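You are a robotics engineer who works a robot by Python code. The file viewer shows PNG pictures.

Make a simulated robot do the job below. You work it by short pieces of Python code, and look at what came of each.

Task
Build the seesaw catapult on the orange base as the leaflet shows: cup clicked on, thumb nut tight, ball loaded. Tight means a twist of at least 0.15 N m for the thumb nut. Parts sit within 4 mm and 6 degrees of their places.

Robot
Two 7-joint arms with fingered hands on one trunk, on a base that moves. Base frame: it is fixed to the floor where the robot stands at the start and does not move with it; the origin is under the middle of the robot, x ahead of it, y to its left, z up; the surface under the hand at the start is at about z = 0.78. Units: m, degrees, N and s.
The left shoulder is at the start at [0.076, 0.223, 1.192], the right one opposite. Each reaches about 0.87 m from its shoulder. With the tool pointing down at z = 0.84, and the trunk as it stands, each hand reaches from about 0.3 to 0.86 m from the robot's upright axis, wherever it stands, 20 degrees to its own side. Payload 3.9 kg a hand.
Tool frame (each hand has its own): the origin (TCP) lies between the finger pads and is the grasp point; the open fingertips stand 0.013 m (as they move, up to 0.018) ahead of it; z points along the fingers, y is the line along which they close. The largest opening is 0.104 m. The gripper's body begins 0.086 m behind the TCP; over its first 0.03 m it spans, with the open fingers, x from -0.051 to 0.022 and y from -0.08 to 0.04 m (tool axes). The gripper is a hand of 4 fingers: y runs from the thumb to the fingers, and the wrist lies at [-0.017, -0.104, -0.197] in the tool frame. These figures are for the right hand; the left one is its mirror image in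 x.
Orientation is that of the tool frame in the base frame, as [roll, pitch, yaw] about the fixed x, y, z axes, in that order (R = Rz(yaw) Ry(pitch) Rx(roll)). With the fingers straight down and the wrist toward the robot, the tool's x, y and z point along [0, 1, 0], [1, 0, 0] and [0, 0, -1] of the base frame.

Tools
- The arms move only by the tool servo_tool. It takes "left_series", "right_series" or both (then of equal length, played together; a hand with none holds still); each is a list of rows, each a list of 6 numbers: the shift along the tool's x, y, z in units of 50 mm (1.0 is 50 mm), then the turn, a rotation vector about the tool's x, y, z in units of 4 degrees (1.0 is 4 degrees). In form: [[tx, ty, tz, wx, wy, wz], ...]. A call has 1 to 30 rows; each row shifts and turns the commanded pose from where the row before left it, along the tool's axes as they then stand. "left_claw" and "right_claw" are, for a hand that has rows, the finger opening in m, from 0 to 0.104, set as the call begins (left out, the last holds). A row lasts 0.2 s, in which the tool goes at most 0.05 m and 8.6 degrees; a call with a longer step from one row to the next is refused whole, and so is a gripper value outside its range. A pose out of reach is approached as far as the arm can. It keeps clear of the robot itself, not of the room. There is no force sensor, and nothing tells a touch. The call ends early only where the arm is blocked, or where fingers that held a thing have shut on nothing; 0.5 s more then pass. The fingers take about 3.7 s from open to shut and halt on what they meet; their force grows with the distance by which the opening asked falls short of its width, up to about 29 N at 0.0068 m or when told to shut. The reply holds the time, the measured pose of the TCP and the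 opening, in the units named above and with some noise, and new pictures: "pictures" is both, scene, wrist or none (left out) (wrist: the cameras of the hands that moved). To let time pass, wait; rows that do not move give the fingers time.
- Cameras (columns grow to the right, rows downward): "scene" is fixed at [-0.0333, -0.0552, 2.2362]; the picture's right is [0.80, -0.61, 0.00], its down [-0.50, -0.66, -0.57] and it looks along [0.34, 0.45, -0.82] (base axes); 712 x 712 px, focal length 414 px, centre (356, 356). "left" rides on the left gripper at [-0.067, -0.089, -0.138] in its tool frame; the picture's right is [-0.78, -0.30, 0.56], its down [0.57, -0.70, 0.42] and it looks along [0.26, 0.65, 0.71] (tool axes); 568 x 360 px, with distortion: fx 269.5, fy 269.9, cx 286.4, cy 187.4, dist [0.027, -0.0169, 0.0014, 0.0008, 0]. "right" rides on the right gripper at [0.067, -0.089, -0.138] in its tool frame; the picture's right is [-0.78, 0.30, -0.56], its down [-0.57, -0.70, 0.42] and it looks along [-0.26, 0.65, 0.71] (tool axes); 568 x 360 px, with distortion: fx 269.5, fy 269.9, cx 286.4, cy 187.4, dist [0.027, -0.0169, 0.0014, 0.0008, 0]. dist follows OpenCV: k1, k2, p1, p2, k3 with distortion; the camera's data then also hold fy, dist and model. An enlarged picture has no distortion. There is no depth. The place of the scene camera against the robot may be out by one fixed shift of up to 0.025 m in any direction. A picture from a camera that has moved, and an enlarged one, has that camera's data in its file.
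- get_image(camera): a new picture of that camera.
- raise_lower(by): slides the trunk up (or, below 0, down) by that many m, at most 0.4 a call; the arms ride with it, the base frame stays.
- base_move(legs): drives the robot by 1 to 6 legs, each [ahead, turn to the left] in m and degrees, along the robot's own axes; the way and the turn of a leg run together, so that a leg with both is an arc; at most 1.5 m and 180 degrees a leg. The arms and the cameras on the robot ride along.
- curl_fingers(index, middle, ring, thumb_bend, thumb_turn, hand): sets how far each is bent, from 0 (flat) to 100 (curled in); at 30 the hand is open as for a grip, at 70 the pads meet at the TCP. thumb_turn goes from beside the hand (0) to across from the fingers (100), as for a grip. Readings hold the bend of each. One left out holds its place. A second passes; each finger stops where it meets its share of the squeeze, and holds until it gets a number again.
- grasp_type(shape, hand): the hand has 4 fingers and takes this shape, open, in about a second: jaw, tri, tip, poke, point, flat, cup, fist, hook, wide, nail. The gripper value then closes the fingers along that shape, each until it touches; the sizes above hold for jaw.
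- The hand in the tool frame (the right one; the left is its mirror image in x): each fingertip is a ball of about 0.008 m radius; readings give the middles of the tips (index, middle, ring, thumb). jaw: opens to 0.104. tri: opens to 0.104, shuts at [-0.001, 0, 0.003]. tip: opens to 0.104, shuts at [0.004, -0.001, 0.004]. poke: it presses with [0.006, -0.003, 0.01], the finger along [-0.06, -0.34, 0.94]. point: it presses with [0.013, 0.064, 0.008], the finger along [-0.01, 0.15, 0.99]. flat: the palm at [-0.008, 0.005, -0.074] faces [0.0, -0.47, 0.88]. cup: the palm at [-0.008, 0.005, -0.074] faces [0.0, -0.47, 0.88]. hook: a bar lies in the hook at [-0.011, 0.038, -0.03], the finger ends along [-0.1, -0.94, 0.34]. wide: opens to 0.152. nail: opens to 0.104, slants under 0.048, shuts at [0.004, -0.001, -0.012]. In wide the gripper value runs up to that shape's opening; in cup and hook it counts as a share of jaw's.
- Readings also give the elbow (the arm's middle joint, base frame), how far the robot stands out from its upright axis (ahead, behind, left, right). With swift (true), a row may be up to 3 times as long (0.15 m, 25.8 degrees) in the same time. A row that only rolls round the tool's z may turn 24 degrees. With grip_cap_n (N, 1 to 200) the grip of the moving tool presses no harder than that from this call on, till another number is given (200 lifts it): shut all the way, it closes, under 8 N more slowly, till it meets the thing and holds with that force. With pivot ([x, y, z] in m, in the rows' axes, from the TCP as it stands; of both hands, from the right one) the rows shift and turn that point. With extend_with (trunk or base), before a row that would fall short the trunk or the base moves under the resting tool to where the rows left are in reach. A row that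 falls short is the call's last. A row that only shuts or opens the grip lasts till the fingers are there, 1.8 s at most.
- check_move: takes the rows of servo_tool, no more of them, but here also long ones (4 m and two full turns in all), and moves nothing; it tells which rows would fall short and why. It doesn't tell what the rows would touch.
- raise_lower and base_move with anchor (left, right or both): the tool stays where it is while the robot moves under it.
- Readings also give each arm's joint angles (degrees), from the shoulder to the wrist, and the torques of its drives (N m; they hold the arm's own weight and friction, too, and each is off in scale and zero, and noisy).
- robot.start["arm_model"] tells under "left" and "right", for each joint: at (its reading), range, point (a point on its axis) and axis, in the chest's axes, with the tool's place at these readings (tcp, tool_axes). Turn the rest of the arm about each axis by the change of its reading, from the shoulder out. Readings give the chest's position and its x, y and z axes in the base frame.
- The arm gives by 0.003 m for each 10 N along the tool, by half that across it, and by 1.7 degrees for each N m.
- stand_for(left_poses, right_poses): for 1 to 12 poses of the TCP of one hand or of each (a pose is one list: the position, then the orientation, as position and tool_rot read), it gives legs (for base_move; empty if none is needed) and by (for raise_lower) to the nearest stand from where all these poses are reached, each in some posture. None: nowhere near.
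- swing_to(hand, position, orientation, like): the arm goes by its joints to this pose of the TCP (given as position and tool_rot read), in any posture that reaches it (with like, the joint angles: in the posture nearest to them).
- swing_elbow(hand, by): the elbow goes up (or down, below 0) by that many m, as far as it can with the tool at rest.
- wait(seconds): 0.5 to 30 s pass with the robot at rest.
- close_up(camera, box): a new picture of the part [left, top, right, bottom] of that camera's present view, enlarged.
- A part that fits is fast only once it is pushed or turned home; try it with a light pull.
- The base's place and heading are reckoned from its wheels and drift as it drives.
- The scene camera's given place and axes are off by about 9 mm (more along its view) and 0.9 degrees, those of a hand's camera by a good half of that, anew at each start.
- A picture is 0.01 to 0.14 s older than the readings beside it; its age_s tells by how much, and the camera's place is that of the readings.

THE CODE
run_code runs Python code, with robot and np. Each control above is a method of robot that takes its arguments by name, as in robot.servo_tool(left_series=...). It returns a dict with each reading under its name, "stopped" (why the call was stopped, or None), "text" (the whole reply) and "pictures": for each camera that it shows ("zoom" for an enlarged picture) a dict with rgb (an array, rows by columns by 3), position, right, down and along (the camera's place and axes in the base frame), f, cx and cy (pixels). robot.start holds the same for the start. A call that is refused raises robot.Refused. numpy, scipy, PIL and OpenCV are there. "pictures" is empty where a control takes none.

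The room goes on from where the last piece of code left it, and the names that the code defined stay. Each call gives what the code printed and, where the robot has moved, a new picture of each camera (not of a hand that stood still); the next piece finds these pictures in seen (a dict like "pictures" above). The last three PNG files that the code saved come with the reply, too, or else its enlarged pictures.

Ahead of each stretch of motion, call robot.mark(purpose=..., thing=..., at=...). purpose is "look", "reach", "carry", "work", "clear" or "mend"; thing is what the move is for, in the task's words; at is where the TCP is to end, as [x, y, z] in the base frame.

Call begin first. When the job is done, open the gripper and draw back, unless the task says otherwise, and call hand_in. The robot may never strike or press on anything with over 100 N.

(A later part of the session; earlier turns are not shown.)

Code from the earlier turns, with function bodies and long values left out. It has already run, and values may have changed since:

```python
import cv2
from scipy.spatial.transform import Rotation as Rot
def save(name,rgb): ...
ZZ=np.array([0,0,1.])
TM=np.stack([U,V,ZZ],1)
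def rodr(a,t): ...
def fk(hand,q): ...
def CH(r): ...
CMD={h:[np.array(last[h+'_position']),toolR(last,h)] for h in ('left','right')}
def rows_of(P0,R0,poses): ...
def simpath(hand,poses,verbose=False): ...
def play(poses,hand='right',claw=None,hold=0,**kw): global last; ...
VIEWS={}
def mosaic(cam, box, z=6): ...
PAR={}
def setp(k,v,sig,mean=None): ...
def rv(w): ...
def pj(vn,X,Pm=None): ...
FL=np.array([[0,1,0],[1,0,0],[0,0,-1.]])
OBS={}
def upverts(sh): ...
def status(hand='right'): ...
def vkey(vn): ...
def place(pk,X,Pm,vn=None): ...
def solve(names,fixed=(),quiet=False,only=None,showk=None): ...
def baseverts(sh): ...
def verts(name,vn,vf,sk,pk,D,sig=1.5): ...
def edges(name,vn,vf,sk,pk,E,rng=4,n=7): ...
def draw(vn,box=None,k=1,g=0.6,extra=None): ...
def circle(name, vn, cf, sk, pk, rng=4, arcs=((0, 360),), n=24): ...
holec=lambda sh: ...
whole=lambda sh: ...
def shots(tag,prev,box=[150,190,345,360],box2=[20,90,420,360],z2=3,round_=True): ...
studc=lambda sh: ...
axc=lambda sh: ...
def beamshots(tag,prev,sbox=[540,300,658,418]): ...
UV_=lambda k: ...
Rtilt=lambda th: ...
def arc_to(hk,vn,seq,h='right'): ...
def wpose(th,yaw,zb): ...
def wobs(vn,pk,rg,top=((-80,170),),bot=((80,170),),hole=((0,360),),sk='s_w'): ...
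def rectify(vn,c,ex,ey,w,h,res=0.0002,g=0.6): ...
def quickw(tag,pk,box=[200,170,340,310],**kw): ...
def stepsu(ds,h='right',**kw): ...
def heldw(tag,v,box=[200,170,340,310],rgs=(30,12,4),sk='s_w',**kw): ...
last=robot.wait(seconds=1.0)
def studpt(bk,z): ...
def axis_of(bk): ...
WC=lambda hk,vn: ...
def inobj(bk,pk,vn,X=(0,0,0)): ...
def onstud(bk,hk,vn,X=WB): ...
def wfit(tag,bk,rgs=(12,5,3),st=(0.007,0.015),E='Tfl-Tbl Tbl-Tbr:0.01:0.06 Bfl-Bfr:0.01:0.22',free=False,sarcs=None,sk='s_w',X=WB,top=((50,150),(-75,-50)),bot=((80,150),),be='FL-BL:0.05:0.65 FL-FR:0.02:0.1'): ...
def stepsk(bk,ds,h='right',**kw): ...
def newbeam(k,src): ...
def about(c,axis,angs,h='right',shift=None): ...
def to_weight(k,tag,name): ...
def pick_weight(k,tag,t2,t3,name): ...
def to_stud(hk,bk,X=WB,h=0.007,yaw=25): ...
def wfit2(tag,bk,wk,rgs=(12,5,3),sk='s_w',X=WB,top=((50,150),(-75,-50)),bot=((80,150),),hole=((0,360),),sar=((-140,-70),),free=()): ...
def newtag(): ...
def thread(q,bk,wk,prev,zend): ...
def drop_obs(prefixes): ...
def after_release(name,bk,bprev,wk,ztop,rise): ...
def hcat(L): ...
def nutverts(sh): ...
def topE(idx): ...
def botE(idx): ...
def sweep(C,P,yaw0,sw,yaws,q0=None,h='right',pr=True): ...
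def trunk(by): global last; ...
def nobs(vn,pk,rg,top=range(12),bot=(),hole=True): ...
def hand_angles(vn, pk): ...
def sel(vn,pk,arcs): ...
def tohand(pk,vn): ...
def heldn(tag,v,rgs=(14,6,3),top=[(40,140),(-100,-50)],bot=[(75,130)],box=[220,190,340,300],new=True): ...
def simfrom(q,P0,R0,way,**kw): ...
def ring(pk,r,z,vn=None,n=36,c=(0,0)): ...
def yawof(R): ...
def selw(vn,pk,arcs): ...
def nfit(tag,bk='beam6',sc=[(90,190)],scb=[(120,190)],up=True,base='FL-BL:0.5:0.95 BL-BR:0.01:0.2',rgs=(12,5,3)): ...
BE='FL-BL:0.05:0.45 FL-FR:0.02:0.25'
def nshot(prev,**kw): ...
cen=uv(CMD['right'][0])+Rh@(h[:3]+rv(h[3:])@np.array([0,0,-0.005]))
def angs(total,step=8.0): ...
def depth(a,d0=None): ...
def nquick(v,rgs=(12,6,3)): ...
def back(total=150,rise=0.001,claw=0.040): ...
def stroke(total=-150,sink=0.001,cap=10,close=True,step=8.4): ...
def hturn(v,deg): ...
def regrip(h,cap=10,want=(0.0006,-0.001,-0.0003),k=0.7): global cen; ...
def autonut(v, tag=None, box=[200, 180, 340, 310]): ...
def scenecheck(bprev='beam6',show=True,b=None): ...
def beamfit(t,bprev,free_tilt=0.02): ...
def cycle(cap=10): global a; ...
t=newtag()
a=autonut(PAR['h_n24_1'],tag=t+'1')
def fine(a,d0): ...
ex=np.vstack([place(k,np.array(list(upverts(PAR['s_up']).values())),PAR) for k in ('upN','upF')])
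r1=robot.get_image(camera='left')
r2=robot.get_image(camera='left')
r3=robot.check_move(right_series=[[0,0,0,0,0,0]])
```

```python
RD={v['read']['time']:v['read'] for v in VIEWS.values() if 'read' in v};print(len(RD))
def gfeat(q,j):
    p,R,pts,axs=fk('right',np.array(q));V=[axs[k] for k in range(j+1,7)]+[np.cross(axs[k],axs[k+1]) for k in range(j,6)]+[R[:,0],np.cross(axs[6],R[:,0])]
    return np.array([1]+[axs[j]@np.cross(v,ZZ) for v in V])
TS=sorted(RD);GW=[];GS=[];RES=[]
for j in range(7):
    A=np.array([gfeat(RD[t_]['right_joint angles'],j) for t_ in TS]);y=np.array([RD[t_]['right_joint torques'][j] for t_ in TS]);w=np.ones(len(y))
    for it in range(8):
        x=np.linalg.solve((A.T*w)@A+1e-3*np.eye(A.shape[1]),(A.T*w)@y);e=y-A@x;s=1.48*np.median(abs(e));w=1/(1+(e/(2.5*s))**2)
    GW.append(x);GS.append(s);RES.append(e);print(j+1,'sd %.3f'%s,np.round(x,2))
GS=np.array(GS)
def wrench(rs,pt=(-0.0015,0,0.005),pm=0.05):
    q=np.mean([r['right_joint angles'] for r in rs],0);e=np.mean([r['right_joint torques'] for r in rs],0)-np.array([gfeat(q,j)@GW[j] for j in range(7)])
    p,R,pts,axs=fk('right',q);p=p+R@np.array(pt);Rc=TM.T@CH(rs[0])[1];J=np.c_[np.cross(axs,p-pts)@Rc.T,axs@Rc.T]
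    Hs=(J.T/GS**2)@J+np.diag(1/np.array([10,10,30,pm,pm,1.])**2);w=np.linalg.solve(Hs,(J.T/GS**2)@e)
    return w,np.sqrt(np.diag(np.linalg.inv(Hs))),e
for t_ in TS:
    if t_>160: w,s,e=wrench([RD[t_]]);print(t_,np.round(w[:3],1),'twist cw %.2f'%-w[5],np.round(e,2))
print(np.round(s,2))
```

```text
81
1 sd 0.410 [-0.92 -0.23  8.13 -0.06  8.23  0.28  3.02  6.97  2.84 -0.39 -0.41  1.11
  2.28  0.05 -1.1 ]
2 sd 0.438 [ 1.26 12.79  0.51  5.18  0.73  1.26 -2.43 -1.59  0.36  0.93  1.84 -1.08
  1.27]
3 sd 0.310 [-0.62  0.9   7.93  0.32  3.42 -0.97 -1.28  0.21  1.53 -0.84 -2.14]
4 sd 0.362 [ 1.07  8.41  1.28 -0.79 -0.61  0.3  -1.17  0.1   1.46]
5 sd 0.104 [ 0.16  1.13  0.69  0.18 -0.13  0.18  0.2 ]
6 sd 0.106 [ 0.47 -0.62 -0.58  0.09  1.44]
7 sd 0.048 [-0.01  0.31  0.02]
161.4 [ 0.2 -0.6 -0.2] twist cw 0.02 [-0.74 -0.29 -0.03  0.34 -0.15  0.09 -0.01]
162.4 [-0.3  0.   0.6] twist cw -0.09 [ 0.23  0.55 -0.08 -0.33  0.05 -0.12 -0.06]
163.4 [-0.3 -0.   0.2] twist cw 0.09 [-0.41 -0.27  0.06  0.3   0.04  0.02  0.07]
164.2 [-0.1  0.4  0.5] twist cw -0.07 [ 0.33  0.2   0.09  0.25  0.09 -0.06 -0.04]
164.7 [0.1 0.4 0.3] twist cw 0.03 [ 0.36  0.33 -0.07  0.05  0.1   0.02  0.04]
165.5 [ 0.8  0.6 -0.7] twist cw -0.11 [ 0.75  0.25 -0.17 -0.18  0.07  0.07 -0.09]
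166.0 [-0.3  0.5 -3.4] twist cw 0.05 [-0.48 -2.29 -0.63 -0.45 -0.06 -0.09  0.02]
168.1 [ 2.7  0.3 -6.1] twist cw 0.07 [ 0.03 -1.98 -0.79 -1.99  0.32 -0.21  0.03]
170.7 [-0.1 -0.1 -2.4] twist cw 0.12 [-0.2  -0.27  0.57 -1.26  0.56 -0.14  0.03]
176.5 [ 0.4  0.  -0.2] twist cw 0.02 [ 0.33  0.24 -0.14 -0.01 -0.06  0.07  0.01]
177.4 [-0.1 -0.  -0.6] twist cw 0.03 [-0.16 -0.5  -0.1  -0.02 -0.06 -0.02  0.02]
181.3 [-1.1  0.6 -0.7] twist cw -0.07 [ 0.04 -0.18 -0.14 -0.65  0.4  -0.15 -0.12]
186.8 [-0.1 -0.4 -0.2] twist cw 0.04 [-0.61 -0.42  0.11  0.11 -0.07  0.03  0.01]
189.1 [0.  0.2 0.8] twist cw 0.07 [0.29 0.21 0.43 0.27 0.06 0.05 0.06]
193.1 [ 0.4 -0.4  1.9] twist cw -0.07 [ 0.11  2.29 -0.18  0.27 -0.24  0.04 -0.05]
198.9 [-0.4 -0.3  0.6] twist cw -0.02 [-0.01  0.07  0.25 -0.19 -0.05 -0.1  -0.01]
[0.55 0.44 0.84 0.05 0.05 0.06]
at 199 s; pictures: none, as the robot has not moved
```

```python
def twist(n=1):
    global last
    rs=[last]
    for i in range(n-1): last=robot.wait(seconds=0.5);rs.append(last)
    w,s,e=wrench(rs);print('force',np.round(w[:3],1),'twist cw %.3f'%-w[5],'(n=%d)'%n,np.round(e,2));return -w[5]
def halves(parts=(-70,-70)):
    global a
    for p_ in parts:
        f0=np.degrees(PAR['h_'+a][5]);d0=PAR['s_d'][0]
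        stroke(p_,sink=0.0012*abs(p_)/140,close=False);a=autonut(PAR['h_'+a]);tw=twist()
        lag=(np.degrees(PAR['h_'+a][5])-f0+10)%30-10;adv=1000*(d0-PAR['s_d'][0]);print('>> lag %.1f adv %.2f'%(lag,adv))
        if tw>0.12: tw=twist(4)
        if tw>0.1 or lag>8: return False
    return True
PAR['s_d'][0]=0.00546
regrip(PAR['h_'+a],k=0.3,want=(0.0003,-0.0015,-0.0015))
ok=halves();print(ok)
VIEWS['sc']=mosaic('scene',[545,326,663,444]);save('c.png',draw('sc',[130,100,560,712],1.5,g=0.7))
```

```text
shift [ 0.2 -0.5 -0.8] open 0.023
sim: n 10 min clear [0.044 0.071 0.621 0.052] err 0.0003 q [-16.  26.  43.  73.   9. -47.  37.] sw 32
t 203.2 stop None uv [1.0656 0.6927 0.9471] dev mm [-0.3  1.5  0.9] deg [-0.27  0.25  0.28] open 0.021
  q [-14.5  24.4  44.9  73.7   7.6 -47.5  35.8] sw 29 chest z 1.4415 clear [0.047 0.083 0.618] 0.055 tq [1.92, 13.03, 2.76, 7.42, -0.95, 0.48, 0.18]
  tips [[0.008, 0.0192, 0.0036], [-0.011, 0.0181, 0.0041], [-0.0302, -0.0042, -0.064], [0.0006, -0.0202, 0.0041]]
  h_n29_1 [ 0.0002 -0.0008 -0.0015 -0.0234  0.0429  0.8984] +- [ 0.4  0.3  0.6  8.3 23.5 21.7]
  med res {'h_n29_1o_n29_1': 0.11, 'h_n29_1i_n29_1': 0.19, 'h_n29_1b_n29_1': 0.2}
obj [[1.0656 0.6919 0.9457]]
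flat angle 51.5
n29_1 stud tip below nut top mm 5.21
force [-0.1  0.3 -0.8] twist cw 0.006 (n=1) [-0.07  0.42 -0.75 -0.55  0.12 -0.15  0.  ]
>> lag -1.7 adv 0.25
sim: n 10 min clear [0.04  0.061 0.522 0.047] err 0.0003 q [ 13.  32.  52.  41. -31. -77. 102.] sw -1
t 205.5 stop None uv [1.067  0.6914 0.9471] dev mm [0.6 0.5 1.4] deg [-0.11  0.1  -0.13] open 0.0216
  q [ 12.9  31.6  52.2  41.7 -31.1 -77.6 101.8] sw -1 chest z 1.4416 clear [0.066 0.061 0.52 ] 0.070 tq [7.37, 13.58, -0.98, 6.85, -0.91, -0.11, 0.16]
  tips [[0.0075, 0.0182, 0.0044], [-0.011, 0.0181, 0.0041], [-0.0302, -0.0042, -0.064], [-0.0012, -0.0209, 0.0032]]
  h_n30_1 [-0.0002 -0.0011 -0.0009 -0.0135  0.0347  0.9306] +- [ 0.4  0.3  0.6  8.3 23.  22. ]
  med res {'h_n30_1o_n30_1': 0.41, 'h_n30_1i_n30_1': 0.32, 'h_n30_1b_n30_1': 0.18}
obj [[1.0659 0.6913 0.9461]]
flat angle 53.3
n30_1 stud tip below nut top mm 4.96
force [-0.4  1.4 -0.8] twist cw 0.045 (n=1) [ 0.91  0.28 -0.39 -1.06  0.47 -0.02 -0.02]
>> lag 1.8 adv 0.25
True
at 206 s; pictures: scene, right, a.png, c.png
```

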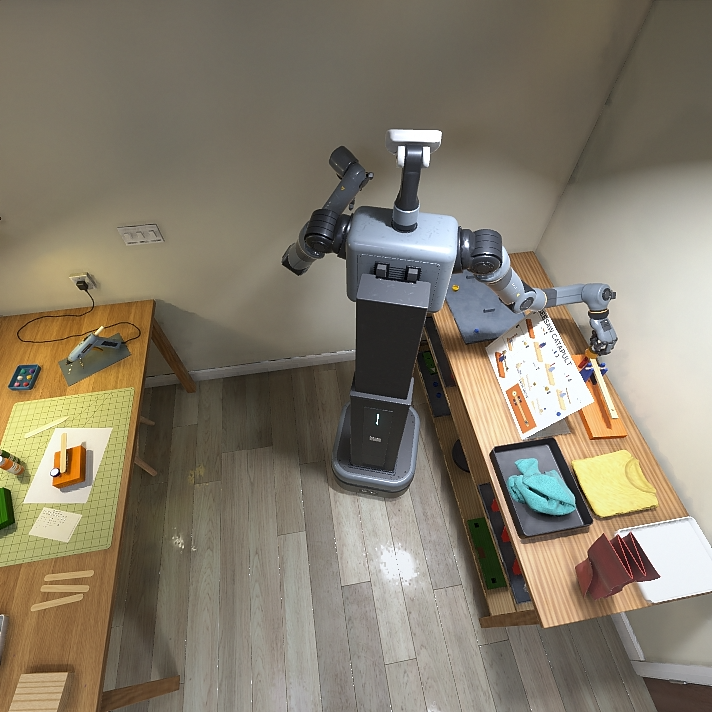

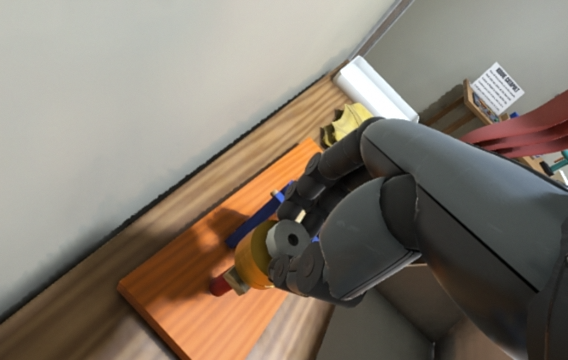

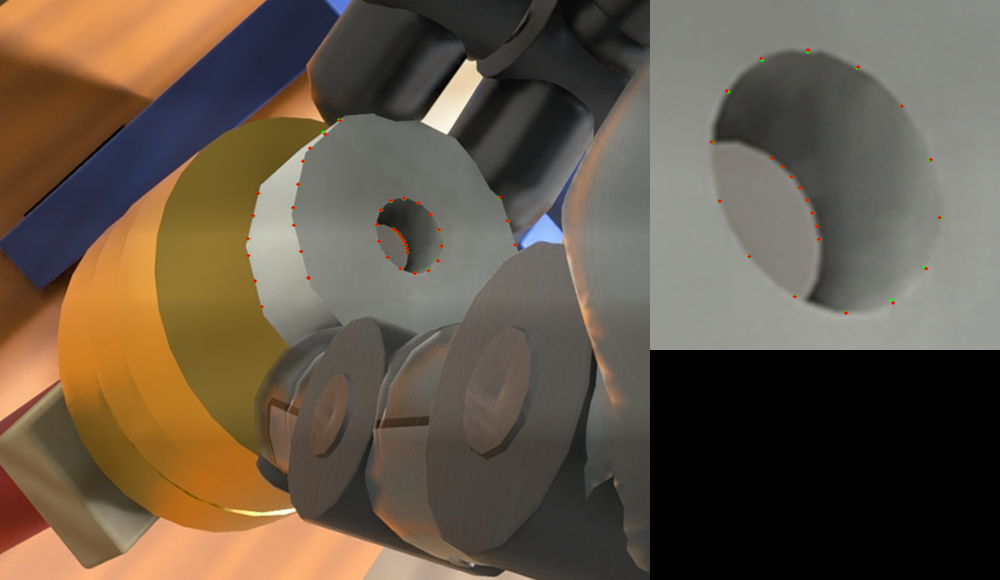

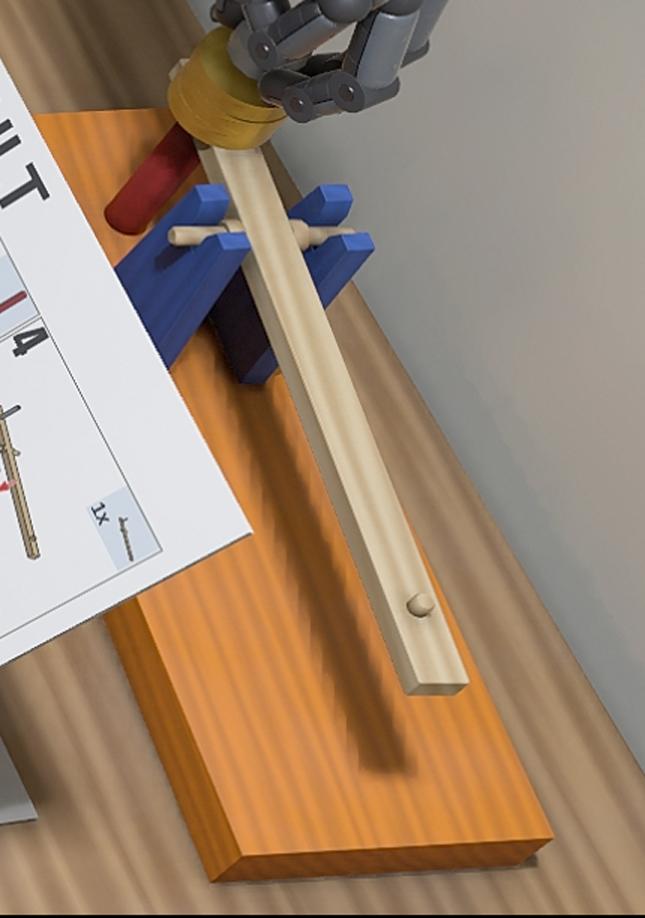

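```python
def cycle(parts=(-70,-70),cap=10):
    global a,t
    back(140,0.0007);d=PAR['s_d'][0];a=autonut(PAR['h_n28_1']);assert abs(PAR['s_d'][0]-d)<0.0003
    regrip(PAR['h_'+a],cap=cap,k=0.3,want=(0.0003,-0.0015,-0.0018))
    return halves(parts)
ok=cycle((-140,));print(ok)
if ok: ok=cycle();print(ok)
VIEWS['sc']=mosaic('scene',[545,326,663,444]);save('c.png',draw('sc',[130,100,560,712],1.5,g=0.7))
```

```text
sim: n 20 min clear [0.042 0.061 0.522 0.048] err 0.0003 q [-12.  53.  39.  38.  89. -61. -74.] sw 56
t 211.1 stop None uv [1.0645 0.6917 0.9485] dev mm [-0.9  0.9  2.1] deg [-0.15 -0.32  0.06] open 0.0392
  q [-13.2  52.   39.9  40.   87.9 -60.5 -72.8] sw 56 chest z 1.4414 clear [0.077 0.071 0.666] 0.138 tq [1.72, 17.07, 3.51, 5.81, -0.03, 0.19, 0.2]
  tips [[0.0091, 0.0284, 0.0032], [-0.0101, 0.0278, 0.0042], [-0.0301, -0.007, -0.0551], [0.0004, -0.0292, 0.0027]]
  h_n31_1 [-0.0015 -0.0016 -0.0013 -0.0194  0.0539  0.5784] +- [ 0.4  0.3  0.6  7.5 15.5 18.2]
  med res {'h_n31_1o_n31_1': 0.08, 'h_n31_1i_n31_1': 0.2, 'h_n31_1b_n31_1': 0.06}
obj [[1.0652 0.6897 0.9471]]
flat angle 33.1
n31_1 stud tip below nut top mm 4.96
shift [-0.2 -0.5  0.5] open 0.0218
sim: n 18 min clear [0.036 0.061 0.523 0.046] err 0.0001 q [ 11.  32.  48.  42. -26. -79. 103.] sw 4
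t 217.9 stop None uv [1.066  0.6915 0.9487] dev mm [-0.2  1.1  3.1] deg [-0.03  0.13 -0.06] open 0.0216
  q [ 11.5  31.4  50.1  43.8 -28.6 -79.  102.1] sw 2 chest z 1.4414 clear [0.066 0.062 0.52 ] 0.070 tq [7.19, 16.01, -0.06, 9.14, -1.89, -0.14, 0.18]
  tips [[0.0075, 0.0173, 0.0042], [-0.0109, 0.018, 0.0042], [-0.0303, -0.0056, -0.0636], [0.0, -0.0207, 0.003]]
  h_n32_1 [-0.0004 -0.0017 -0.0011 -0.005   0.0456  0.6189] +- [ 0.5  0.3  0.7  8.8 22.5 22.5]
  med res {'h_n32_1o_n32_1': 0.14, 'h_n32_1i_n32_1': 0.23, 'h_n32_1b_n32_1': 0.15}
obj [[1.0643 0.6915 0.9475]]
flat angle 35.5
n32_1 stud tip below nut top mm 4.49
force [-0.2  0.2  4.2] twist cw -0.011 (n=1) [ 0.87  2.76  0.24  1.28 -0.5  -0.04  0.  ]
>> lag 2.3 adv 0.47
True
sim: n 20 min clear [0.04  0.061 0.523 0.047] err 0.0002 q [-14.  53.  37.  39.  91. -60. -73.] sw 61
t 223.4 stop None uv [1.0648 0.6927 0.9519] dev mm [-0.3  2.4  5.6] deg [-0.23  0.07 -0.16] open 0.0394
  q [-14.8  52.2  39.   41.8  89.7 -60.3 -71.8] sw 59 chest z 1.4402 clear [0.079 0.07  0.669] 0.140 tq [1.4, 17.73, 4.04, 5.1, 0.03, 0.12, 0.25]
  tips [[0.0087, 0.0278, 0.0044], [-0.0104, 0.0268, 0.004], [-0.0297, -0.0066, -0.0544], [0.0, -0.0289, 0.0032]]
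  h_n33_1 [-0.0011 -0.0013 -0.0047 -0.0116  0.0569  0.8295] +- [ 0.4  0.2  0.6  8.  22.  20.3]
  med res {'h_n33_1o_n33_1': 0.08, 'h_n33_1i_n33_1': 0.15, 'h_n33_1b_n33_1': 0.05}
obj [[1.0654 0.6913 0.9471]]
flat angle 47.5
n33_1 stud tip below nut top mm 4.49
shift [-0.3 -0.3 -2.9] open 0.0208
sim: n 10 min clear [0.036 0.071 0.622 0.045] err 0.0003 q [-18.  28.  39.  73.  10. -46.  42.] sw 38
t 227.5 stop None uv [1.0648 0.6923 0.9475] dev mm [-0.6  1.9  4.7] deg [-0.37  0.17 -0.12] open 0.021
  q [-17.2  26.4  41.2  73.8   9.2 -46.5  39.4] sw 35 chest z 1.4406 clear [0.041 0.084 0.62 ] 0.049 tq [0.76, 11.2, 3.7, 5.77, -0.96, 0.1, 0.16]
  tips [[0.0076, 0.0183, 0.0041], [-0.0104, 0.0171, 0.0028], [-0.0306, -0.0051, -0.0632], [0.0013, -0.0197, 0.0031]]
  h_n34_1 [-0.002  -0.0002 -0.0042 -0.0234  0.0576  0.8464] +- [ 2.9  1.6  4.1 93.4 95.6 40.4]
numpy/_core/fromnumeric.py:3860: RuntimeWarning: Mean of empty slice.
  return _methods._mean(a, axis=axis, dtype=dtype,
numpy/_core/_methods.py:144: RuntimeWarning: invalid value encountered in scalar divide
  ret = ret.dtype.type(ret / rcount)
  med res {'h_n34_1o_n34_1': 0.1, 'h_n34_1i_n34_1': 0.58, 'h_n34_1b_n34_1': nan}
obj [[1.0629 0.6925 0.9432]]
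flat angle 48.5
n34_1 stud tip below nut top mm 4.49
force [ 0.3 -1.1 -3.5] twist cw 0.079 (n=1) [-0.92 -1.4  -0.41 -1.82  0.12 -0.51 -0.02]
>> lag 1.0 adv 0.00
sim: n 10 min clear [0.034 0.061 0.523 0.043] err 0.0001 q [ 12.  33.  49.  41. -27. -78. 103.] sw 2
t 229.8 stop None uv [1.0645 0.6914 0.9466] dev mm [-1.4  1.2  4.4] deg [-0.07  0.05 -0.12] open 0.0212
  q [ 11.2  32.   48.9  42.8 -27.5 -78.5 102.7] sw 3 chest z 1.4406 clear [0.064 0.063 0.521] 0.068 tq [5.91, 13.04, 0.02, 6.16, -0.95, -0.43, 0.16]
  tips [[0.0077, 0.0177, 0.0044], [-0.0104, 0.0171, 0.0028], [-0.0306, -0.0051, -0.0632], [-0.0006, -0.0215, 0.0025]]
  h_n35_1 [-0.003  -0.0005 -0.0031 -0.0139  0.0304  0.836 ] +- [ 2.2  1.3  3.  74.6 90.2 39.6]
  med res {'h_n35_1o_n35_1': 0.07, 'h_n35_1i_n35_1': 0.7, 'h_n35_1b_n35_1': nan}
obj [[1.0636 0.6941 0.9434]]
flat angle 47.9
n35_1 stud tip below nut top mm 3.12
force [-1.1 -0.3 -1.7] twist cw 0.085 (n=1) [-0.35 -0.28  0.22 -1.63  0.44 -0.32 -0.02]
>> lag -0.6 adv 1.37
True
at 230 s; pictures: scene, a.png, c.png
```

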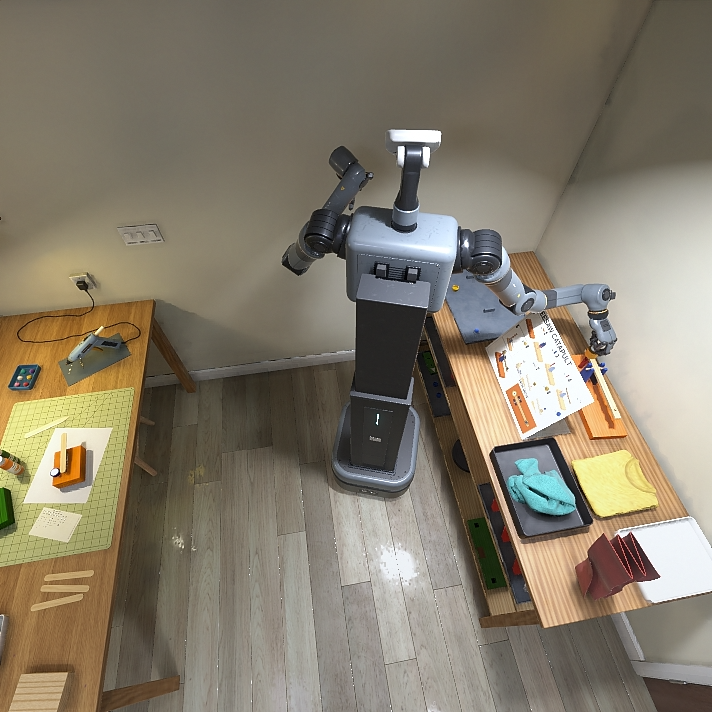

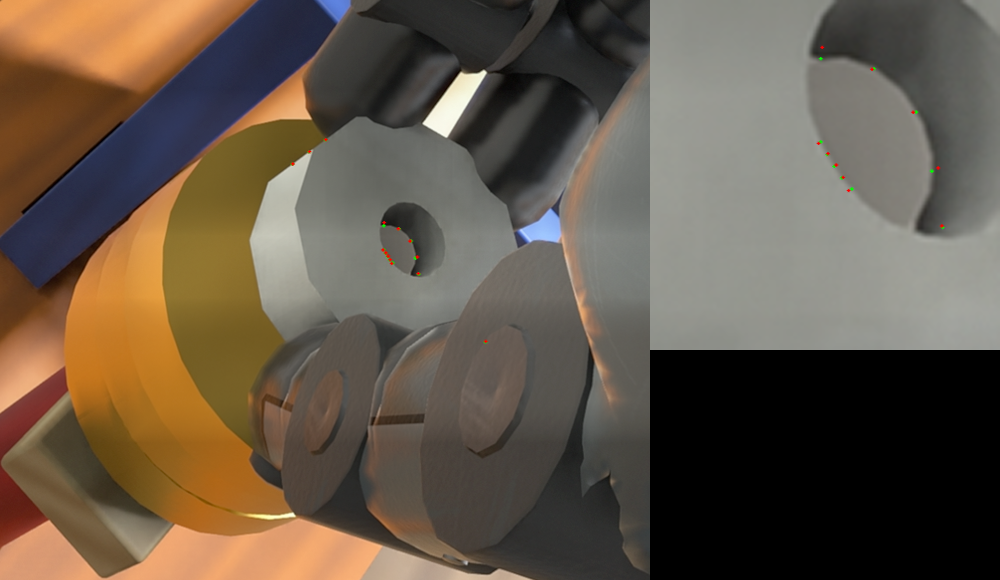

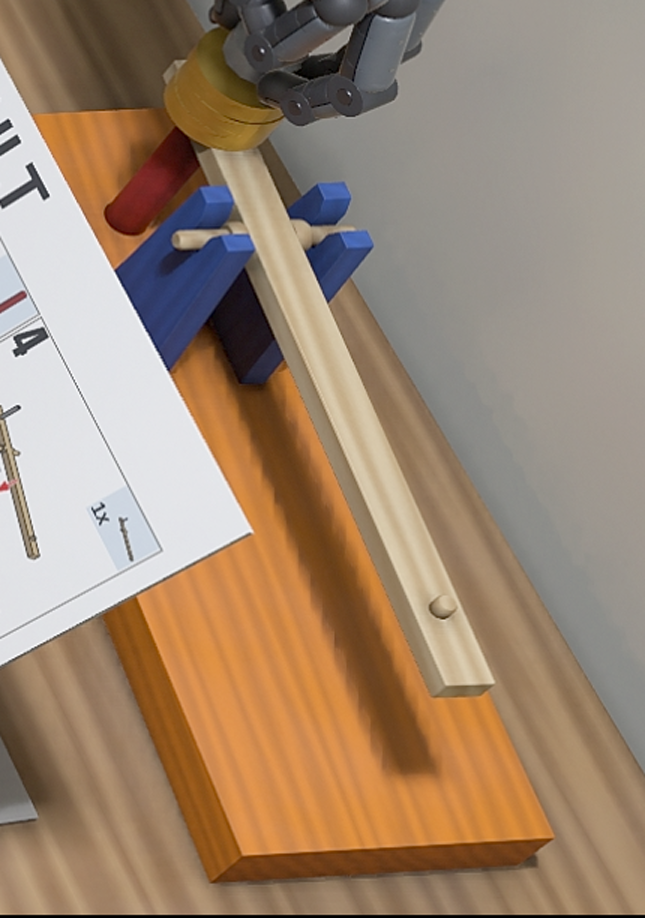

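```python
def autonut(v=None,tag=None,box=[200,180,340,310],d0=None):
    a=tag or newtag()+'1';hk='h_'+a
    if not tag: VIEWS[a]=mosaic('right',box);vkey(a)
    im=VIEWS[a]['rgb'].astype(np.float32);im=cv2.GaussianBlur(im,(0,0),1.6)
    gx=cv2.Sobel(im,cv2.CV_32F,1,0);gy=cv2.Sobel(im,cv2.CV_32F,0,1);best=[];sh=np.arange(-32,33,2)
    for y in np.arange(30,60,3):
        setp(hk,hturn(np.array([0,-0.0015,-0.0015,0.002,0.045,0]),y),1)
        V=nutverts(PAR['s_n']);P=[];D=[]
        for pre,idx in (('T',sel(a,hk,[(40,150),(-100,-50)])),('B',sel(a,hk,[(75,150)]))):
            for i in idx:
                A_,B_=np.array(V[pre+str(i)]),np.array(V[pre+str((i+1)%12)])
                for k in (0.08,0.3,0.5,0.7,0.92): P.append(A_+(B_-A_)*k);D.append(A_+(B_-A_)*(k+0.01))
        for th in np.linspace(0,2*np.pi,20,endpoint=False): P.append([0.0043*np.cos(th),0.0043*np.sin(th),0]);D.append([0.0043*np.cos(th+.01),0.0043*np.sin(th+.01),0])
        p=pj(a,place(hk,np.array(P),PAR,a));d=pj(a,place(hk,np.array(D),PAR,a))-p;n=np.c_[-d[:,1],d[:,0]]/np.linalg.norm(d,axis=1)[:,None];p=p.round().astype(int)
        X=p[None,None,:,0]+sh[None,:,None];Y=p[None,None,:,1]+sh[:,None,None]
        S=np.minimum(np.linalg.norm(gx[Y,X]*n[:,0,None]+gy[Y,X]*n[:,1,None],axis=-1),50).mean(-1);iy,ix=np.unravel_index(S.argmax(),S.shape);best.append((S.max(),y,sh[ix],sh[iy]))
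    _,y,dx,dy=max(best);setp(hk,hturn(np.array([0,-0.0015,-0.0015,0.002,0.045,0]),y),[.01,.01,.01,1e-4,1e-4,1e-4])
    c=pj(a,place(hk,[0,0,0],PAR,a))[0]+[dx,dy];verts('tmp',a,lambda s:{'c':(0,0,0)},'s_n',hk,{'c':c});OBS['tmp']['c']=100;solve(['tmp'],only=[hk],quiet=True);OBS.pop('tmp')
    heldn(a,PAR[hk],rgs=(6,4,3),new=False);print('flat angle %.1f'%np.degrees(PAR[hk][5]));im=depth(a,d0)
    save('a.png',hcat([draw(a,[150,120,800,700],g=0.8),im]));return a
autonut(tag='n34_1',d0=0.0043);a=autonut(tag='n35_1',d0=0.004)
```

```text
h_n34_1 [ 0.0001 -0.0012 -0.0011 -0.0193  0.056   0.809 ] +- [ 0.4  0.2  0.5  8.2 20.6 21.5]
  med res {'h_n34_1o_n34_1': 0.21, 'h_n34_1i_n34_1': 0.25, 'h_n34_1b_n34_1': 0.11}
obj [[1.0648 0.6911 0.9465]]
flat angle 46.4
n34_1 stud tip below nut top mm 4.23
  h_n35_1 [-0.0003 -0.0017 -0.001  -0.0197  0.0371  0.8403] +- [ 0.4  0.3  0.6  8.2 22.9 21.6]
  med res {'h_n35_1o_n35_1': 0.08, 'h_n35_1i_n35_1': 0.27, 'h_n35_1b_n35_1': 0.09}
obj [[1.0628 0.6912 0.9455]]
flat angle 48.1
n35_1 stud tip below nut top mm 4.03
at 230 s; pictures: a.png
```

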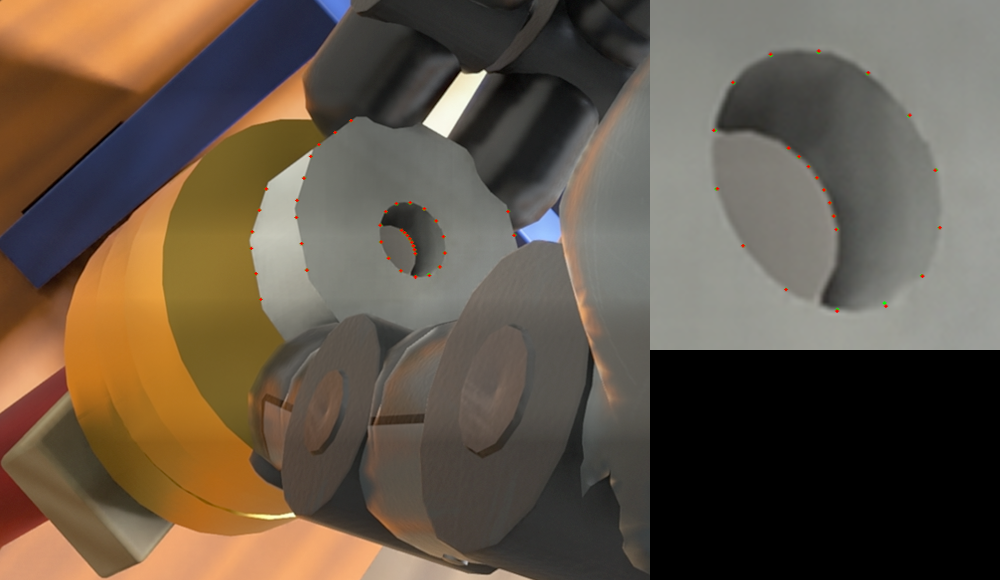

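```python
def halves(parts=(-70,-70),first=0.0012):
    global a
    for i,p_ in enumerate(parts):
        f0=np.degrees(PAR['h_'+a][5]);d0=PAR['s_d'][0]
        fz=wrench([last])[0][2];sink=0.0006*abs(p_)/140+float(np.clip((fz+3)*0.0004,0,0.0015))
        stroke(p_,sink=sink,close=False);a=autonut(d0=d0-0.00125*abs(p_)/360);tw=twist()
        lag=(np.degrees(PAR['h_'+a][5])-f0+10)%30-10;adv=1000*(d0-PAR['s_d'][0]);print('>> lag %.1f adv %.2f yaw %.0f'%(lag,adv,yawof(CMD['right'][1])))
        if tw>0.11: tw=twist(4)
        if tw>0.1 or lag>6: return False
    return True
def cycle(parts=(-70,-70),cap=10,turn=140):
    global a,t
    back(turn,0.0012);d=PAR['s_d'][0];a=autonut();assert abs(PAR['s_d'][0]-d)<0.0003
    regrip(PAR['h_'+a],cap=cap,k=0.3,want=(0.0003,-0.0015,-0.002))
    return halves(parts)
ok=cycle((-60,-40,-40),cap=12);print(ok)
VIEWS['sc']=mosaic('scene',[545,326,663,444]);save('c.png',draw('sc',[130,100,560,712],1.5,g=0.7))
```

```text
sim: n 20 min clear [0.036 0.062 0.523 0.045] err 0.0002 q [-12.  54.  36.  35.  92. -60. -75.] sw 62
t 235.1 stop None uv [1.0636 0.6908 0.9456] dev mm [-1.3  0.9  2.2] deg [-0.28 -0.13 -0.21] open 0.0396
  q [-14.4  52.8  37.5  39.9  91.7 -59.5 -73.6] sw 61 chest z 1.442 clear [0.076 0.072 0.669] 0.136 tq [0.73, 16.8, 3.83, 5.29, -0.09, 0.17, 0.2]
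  tips [[0.0087, 0.0279, 0.0037], [-0.0113, 0.0269, 0.0029], [-0.0293, -0.0068, -0.054], [0.0001, -0.0286, 0.0026]]
  h_n36_1 [ 0.0001 -0.0015  0.0004 -0.0159  0.0542  0.5007] +- [ 0.4  0.3  0.6  8.8 15.7 19.8]
  med res {'h_n36_1o_n36_1': 0.09, 'h_n36_1i_n36_1': 0.12, 'h_n36_1b_n36_1': 0.17}
obj [[1.0649 0.6901 0.946 ]]
flat angle 28.7
n36_1 stud tip below nut top mm 4.00
shift [-0.  -0.1  2.4] open 0.0218
sim: n 9 min clear [0.043 0.071 0.638 0.051] err 0.0001 q [-24.  32.  35.  74.  23. -41.  33.] sw 48
t 238.2 stop None uv [1.0628 0.6916 0.9472] dev mm [-2.4  1.4  2.9] deg [-0.01  0.3  -0.09] open 0.0219
  q [-23.1  31.6  35.8  74.2  22.6 -41.3  31.3] sw 46 chest z 1.4412 clear [0.046 0.081 0.638] 0.054 tq [-0.64, 12.48, 4.53, 5.97, -0.76, 0.42, 0.12]
  tips [[0.0078, 0.0189, 0.0041], [-0.0108, 0.0184, 0.004], [-0.0293, -0.0042, -0.0646], [0.0009, -0.0194, 0.0033]]
  h_n37_1 [ 0.0005 -0.0014 -0.0017 -0.0265  0.0443  0.5663] +- [ 0.4  0.3  0.6  7.6 16.1 19.8]
  med res {'h_n37_1o_n37_1': 0.09, 'h_n37_1i_n37_1': 0.16, 'h_n37_1b_n37_1': 0.05}
obj [[1.0634 0.6903 0.9455]]
flat angle 32.4
n37_1 stud tip below nut top mm 3.77
force [-0.6 -0.5 -1.6] twist cw -0.037 (n=1) [-1.49 -0.35 -0.82 -0.76  0.24 -0.25 -0.06]
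>> lag 3.8 adv 0.23 yaw 2
sim: n 6 min clear [0.032 0.082 0.575 0.043] err 0.0003 q [ -7.  25.  43.  66. -13. -61.  71.] sw 23
t 239.7 stop None uv [1.0653 0.6921 0.9457] dev mm [-0.3  1.8  2.1] deg [-0.01 -0.02  0.17] open 0.0219
  q [ -7.3  24.9  42.7  67.3 -12.8 -61.6  71.1] sw 23 chest z 1.4412 clear [0.038 0.088 0.573] 0.046 tq [2.65, 13.32, 2.76, 7.08, -1.34, 0.07, 0.16]
  tips [[0.0078, 0.0189, 0.0041], [-0.0108, 0.0184, 0.004], [-0.0293, -0.0042, -0.0646], [0.0, -0.0198, 0.003]]
  h_n38_1 [ 0.0004 -0.0015 -0.0021 -0.0216  0.0339  0.5745] +- [ 0.5  0.3  0.7  8.4 17.6 20.3]
  med res {'h_n38_1o_n38_1': 0.07, 'h_n38_1i_n38_1': 0.24, 'h_n38_1b_n38_1': 0.09}
obj [[1.0648 0.6907 0.9436]]
flat angle 32.9
n38_1 stud tip below nut top mm 3.63
force [ 0.4 -1.5 -0.5] twist cw 0.026 (n=1) [-0.89  0.83  0.3  -0.8  -0.07 -0.23 -0.02]
>> lag 0.5 adv 0.14 yaw -38
sim: n 6 min clear [0.038 0.061 0.524 0.044] err 0.0001 q [ 10.  33.  46.  42. -24. -79. 104.] sw 6
t 241.3 stop None uv [1.0648 0.6909 0.9473] dev mm [-1.1  0.9  4.9] deg [ 0.1   0.26 -0.15] open 0.0221
  q [  9.7  32.5  45.9  43.6 -24.2 -79.2 103.8] sw 6 chest z 1.4412 clear [0.063 0.063 0.523] 0.067 tq [5.76, 13.25, 0.46, 5.99, -0.99, -0.45, 0.1]
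  tips [[0.0078, 0.0177, 0.0034], [-0.0105, 0.0183, 0.0044], [-0.0293, -0.0042, -0.0646], [0.0, -0.0198, 0.003]]
  h_n39_1 [ 0.0002 -0.0015 -0.0014 -0.0193  0.0331  0.5818] +- [ 0.5  0.3  0.7  7.9 18.4 20.8]
  med res {'h_n39_1o_n39_1': 0.16, 'h_n39_1i_n39_1': 0.19, 'h_n39_1b_n39_1': 0.1}
obj [[1.0635 0.6904 0.9458]]
flat angle 33.3
n39_1 stud tip below nut top mm 3.53
force [-1.2 -0.5 -1.4] twist cw 0.021 (n=1) [-0.33 -0.1   0.3  -1.66  0.4  -0.33 -0.08]
>> lag 0.4 adv 0.10 yaw -78
True
at 241 s; pictures: scene, a.png, c.png
```

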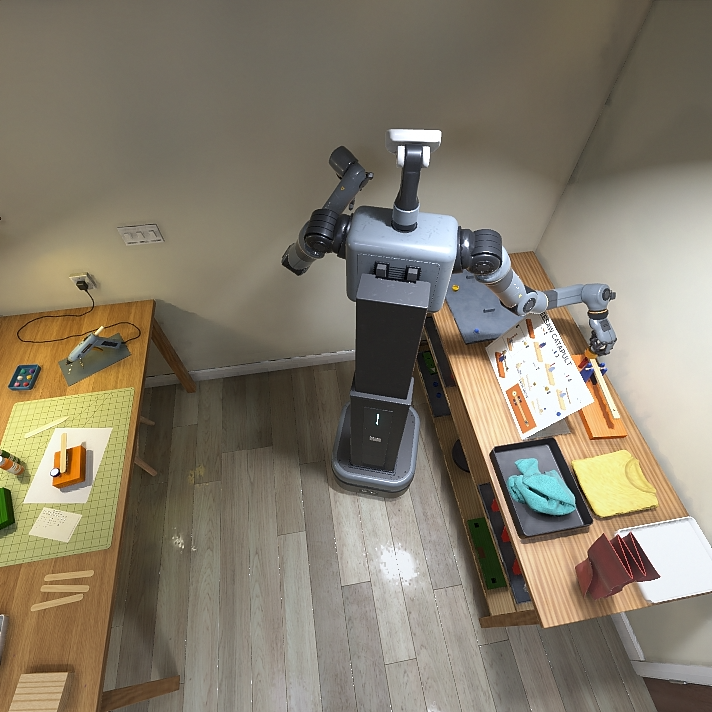

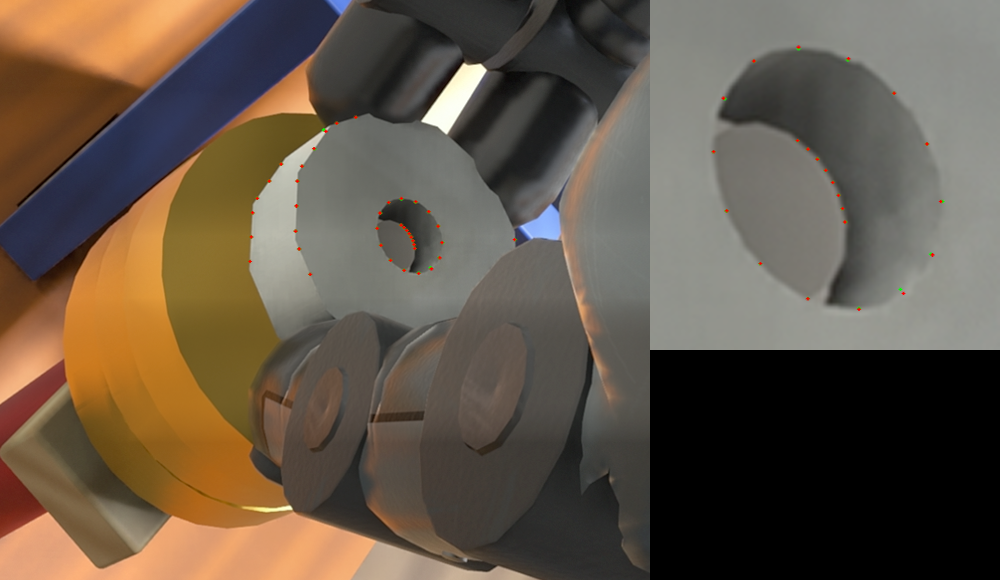

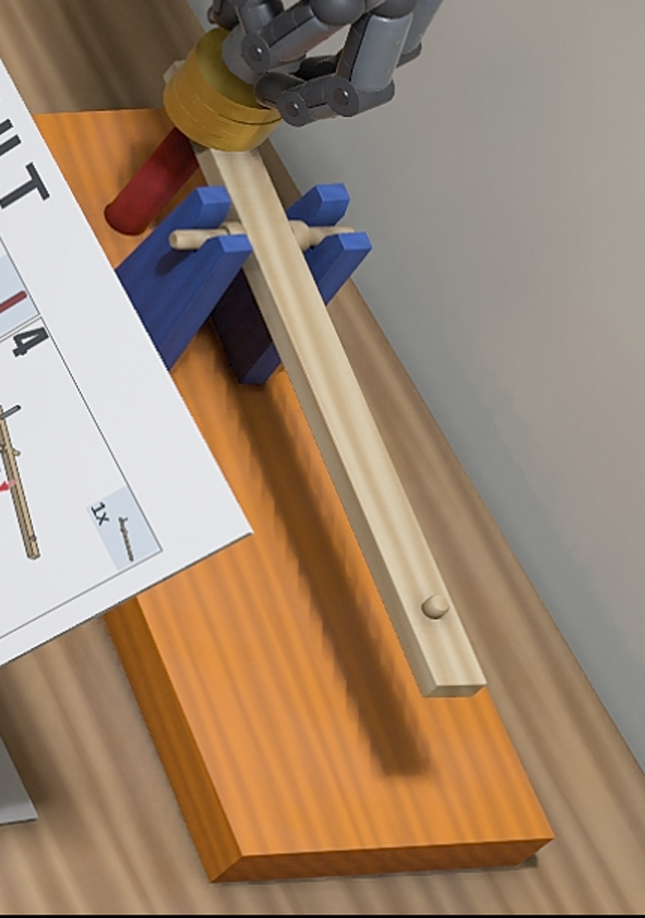

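```python
LAT=np.zeros(3)
def stroke(total=-150,sink=0.001,cap=10,close=True,step=8.4):
    global cen,LAT
    A=angs(total,step);pp=about(cen,(0,0,1),A,shift=[LAT*x/total+(0,0,-sink*(0.4+0.6*x/total)) for x in A]);simpath('right',pp)
    r=robot.check_move(right_series=rows_of(*CMD['right'],pp));assert 'every row is in reach' in r['text'],r['text']
    play(pp);cen=cen+LAT;LAT=np.zeros(3);status()
def cycle(parts=(-70,-70),cap=10,turn=140):
    global a,t
    back(turn,0.0018);d=PAR['s_d'][0];a=autonut();assert abs(PAR['s_d'][0]-d)<0.0003
    regrip(PAR['h_'+a],cap=cap,k=0.0,want=(0.0003,-0.0015,-0.0024))
    return halves(parts)
LAT=np.array([0.0015,0.0006,0])
ok=cycle((-60,-40,-40),cap=12);print(ok)
VIEWS['sc']=mosaic('scene',[545,326,663,444]);save('c.png',draw('sc',[130,100,560,712],1.5,g=0.7))
```

```text
sim: n 20 min clear [0.034 0.061 0.524 0.044] err 0.0003 q [-14.  55.  34.  37.  95. -59. -74.] sw 67
t 246.6 stop None uv [1.0629 0.6914 0.9456] dev mm [-2.   1.5  1.4] deg [-0.35 -0.33 -0.29] open 0.0416
  q [-15.2  53.5  35.2  40.2  94.2 -58.4 -73.3] sw 65 chest z 1.4409 clear [0.074 0.073 0.67 ] 0.134 tq [1.06, 17.49, 3.96, 4.84, -0.05, 0.19, 0.19]
  tips [[0.0094, 0.0278, 0.0048], [-0.0109, 0.0281, 0.0047], [-0.0299, -0.0067, -0.0547], [-0.0017, -0.0288, 0.0033]]
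  h_n40_1 [-0.0001 -0.0028 -0.0014 -0.013   0.0454  0.6342] +- [ 0.5  0.3  0.7  8.6 17.9 19.5]
  med res {'h_n40_1o_n40_1': 0.6, 'h_n40_1i_n40_1': 0.2, 'h_n40_1b_n40_1': 0.33}
obj [[1.0653 0.69   0.9441]]
flat angle 36.3
n40_1 stud tip below nut top mm 3.61
shift [ 0. -0.  1.] open 0.0233
sim: n 9 min clear [0.039 0.071 0.638 0.049] err 0.0002 q [-25.  35.  31.  73.  24. -39.  37.] sw 53
t 250.0 stop None uv [1.0652 0.6921 0.9468] dev mm [-1.5  1.3  2.9] deg [-0.08 -0.21  0.04] open 0.0233
  q [-24.5  33.5  33.   73.8  22.6 -40.2  35. ] sw 50 chest z 1.4421 clear [0.042 0.081 0.637] 0.051 tq [-0.67, 12.28, 5.7, 5.55, -1.0, 0.37, 0.14]
  tips [[0.0082, 0.0181, 0.004], [-0.0114, 0.0188, 0.0032], [-0.0293, -0.0047, -0.0643], [0.0, -0.0186, 0.0014]]
  h_n41_1 [ 0.0008 -0.0019 -0.0019 -0.0192  0.0483  0.7757] +- [ 0.4  0.2  0.5  8.2 20.5 21.4]
  med res {'h_n41_1o_n41_1': 0.15, 'h_n41_1i_n41_1': 0.18, 'h_n41_1b_n41_1': 0.18}
obj [[1.0662 0.6903 0.9448]]
flat angle 44.4
n41_1 stud tip below nut top mm 3.35
force [-0.5 -1.4 -0.8] twist cw 0.027 (n=1) [-1.41 -0.56  0.05 -0.81  0.01 -0.27 -0.04]
>> lag 8.1 adv 0.26 yaw 2
False
at 250 s; pictures: scene, right, a.png, c.png
```

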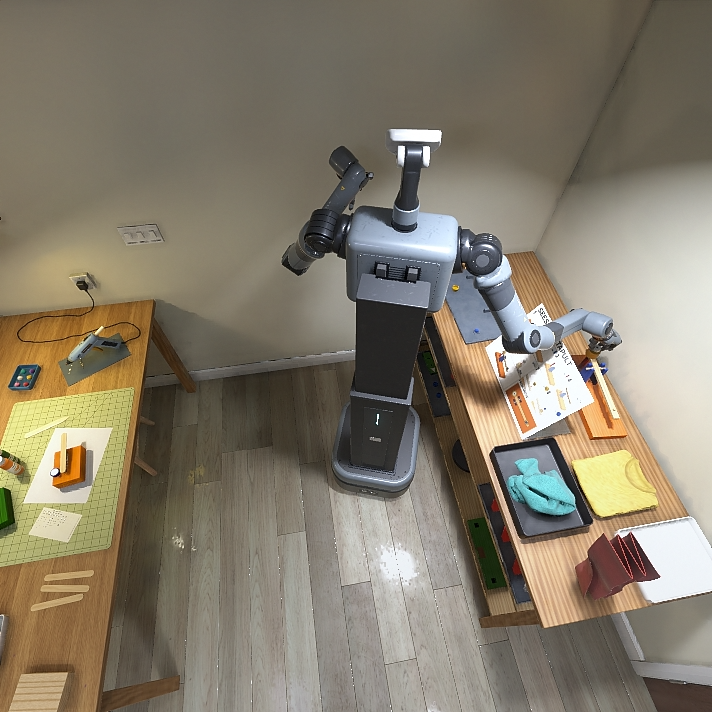

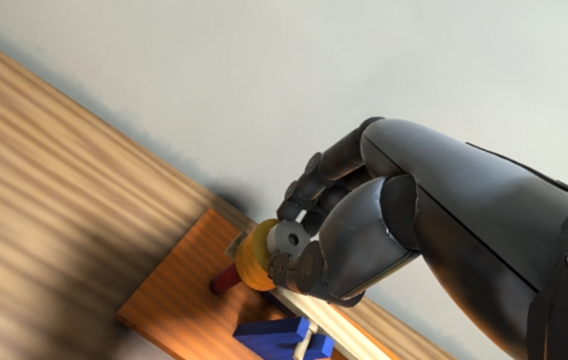

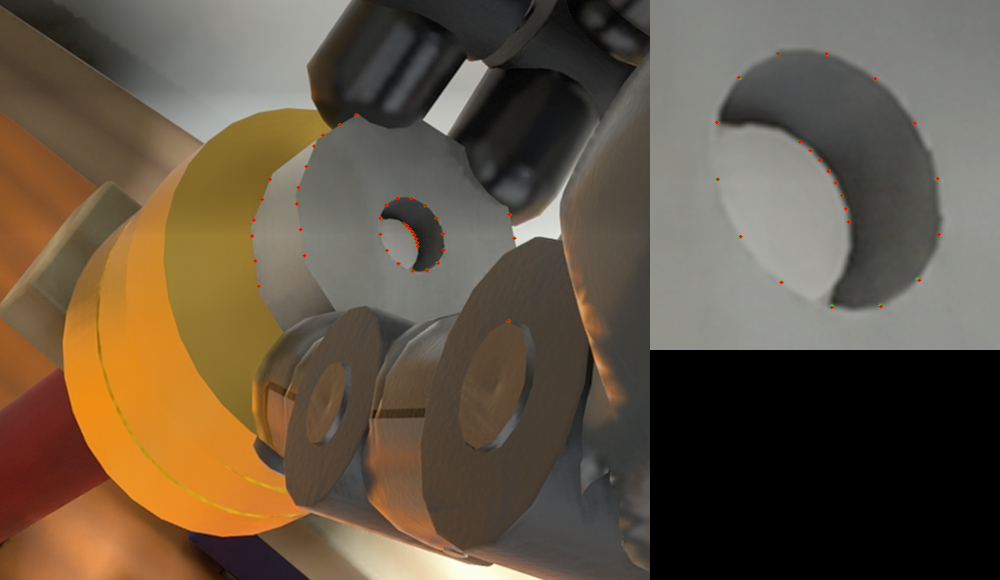

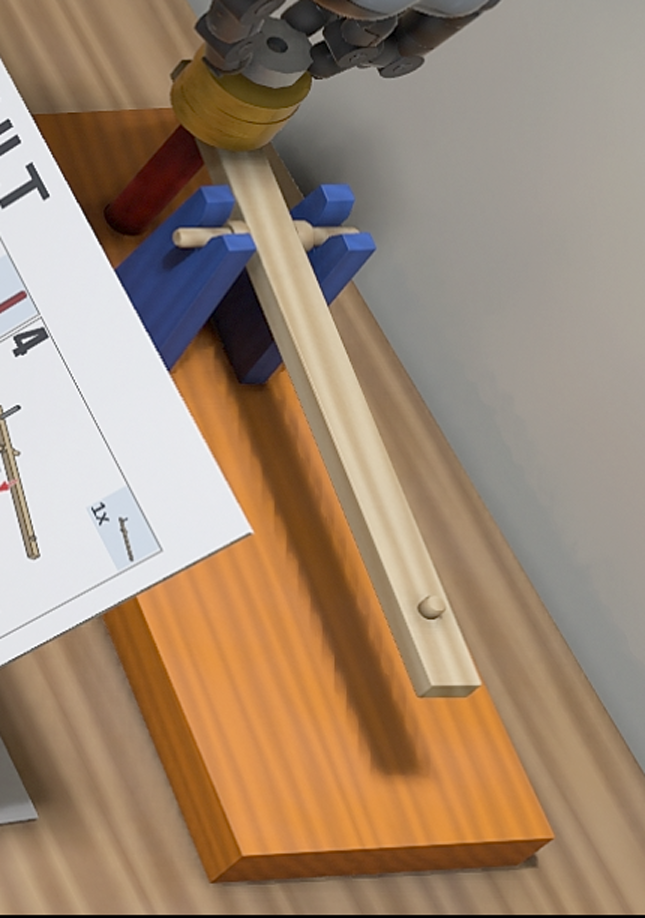

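```python
ok=halves((-40,-40));print(ok)
VIEWS['sc']=mosaic('scene',[545,326,663,444]);save('c.png',draw('sc',[130,100,560,712],1.5,g=0.7))
```

```text
sim: n 6 min clear [0.03  0.08  0.576 0.042] err 0.0000 q [ -9.  27.  40.  66. -11. -61.  74.] sw 26
t 251.6 stop None uv [1.0673 0.6929 0.947 ] dev mm [0.2 2.  4.2] deg [-0.42  0.31 -0.23] open 0.0236
  q [ -8.8  26.4  40.   66.9 -11.  -61.   73.3] sw 26 chest z 1.4421 clear [0.035 0.087 0.575] 0.045 tq [2.91, 11.96, 2.83, 6.57, -1.12, 0.11, 0.19]
  tips [[0.0081, 0.0178, 0.0028], [-0.0114, 0.0188, 0.0032], [-0.0293, -0.0047, -0.0643], [0.0, -0.02, 0.0027]]
  h_n42_1 [ 0.0009 -0.0022 -0.002  -0.0221  0.0323  0.7768] +- [ 0.4  0.3  0.6  8.4 23.2 21.8]
  med res {'h_n42_1o_n42_1': 0.14, 'h_n42_1i_n42_1': 0.18, 'h_n42_1b_n42_1': 0.24}
obj [[1.0668 0.6906 0.945 ]]
flat angle 44.5
n42_1 stud tip below nut top mm 3.23
force [ 0.6 -0.7 -2.1] twist cw 0.049 (n=1) [-0.47 -0.62 -0.02 -1.07  0.15 -0.16  0.01]
>> lag 0.1 adv 0.12 yaw -38
sim: n 6 min clear [0.037 0.06  0.524 0.044] err 0.0001 q [ 10.  34.  43.  41. -21. -79. 106.] sw 8
t 253.3 stop None uv [1.0666 0.6913 0.9453] dev mm [-0.8  0.6  3. ] deg [-0.26  0.32 -0.26] open 0.0242
  q [  8.9  33.5  43.1  43.2 -21.7 -79.4 105. ] sw 9 chest z 1.442 clear [0.064 0.062 0.523] 0.068 tq [5.28, 13.13, 1.06, 6.51, -1.1, -0.37, 0.18]
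  tips [[0.0081, 0.0178, 0.0028], [-0.0107, 0.0186, 0.003], [-0.0293, -0.0047, -0.0643], [0.0, -0.02, 0.0027]]
  h_n43_1 [ 0.0005 -0.002  -0.0016 -0.0153  0.0349  0.7797] +- [ 0.4  0.2  0.6  8.2 20.8 20.4]
  med res {'h_n43_1o_n43_1': 0.2, 'h_n43_1i_n43_1': 0.19, 'h_n43_1b_n43_1': 0.21}
obj [[1.0648 0.6903 0.9437]]
flat angle 44.7
n43_1 stud tip below nut top mm 3.08
force [-0.5 -0.9 -1.5] twist cw 0.076 (n=1) [-0.73 -0.32  0.65 -0.98  0.29 -0.24  0.  ]
>> lag 0.2 adv 0.14 yaw -78
True
at 253 s; pictures: scene, right, a.png, c.png
```

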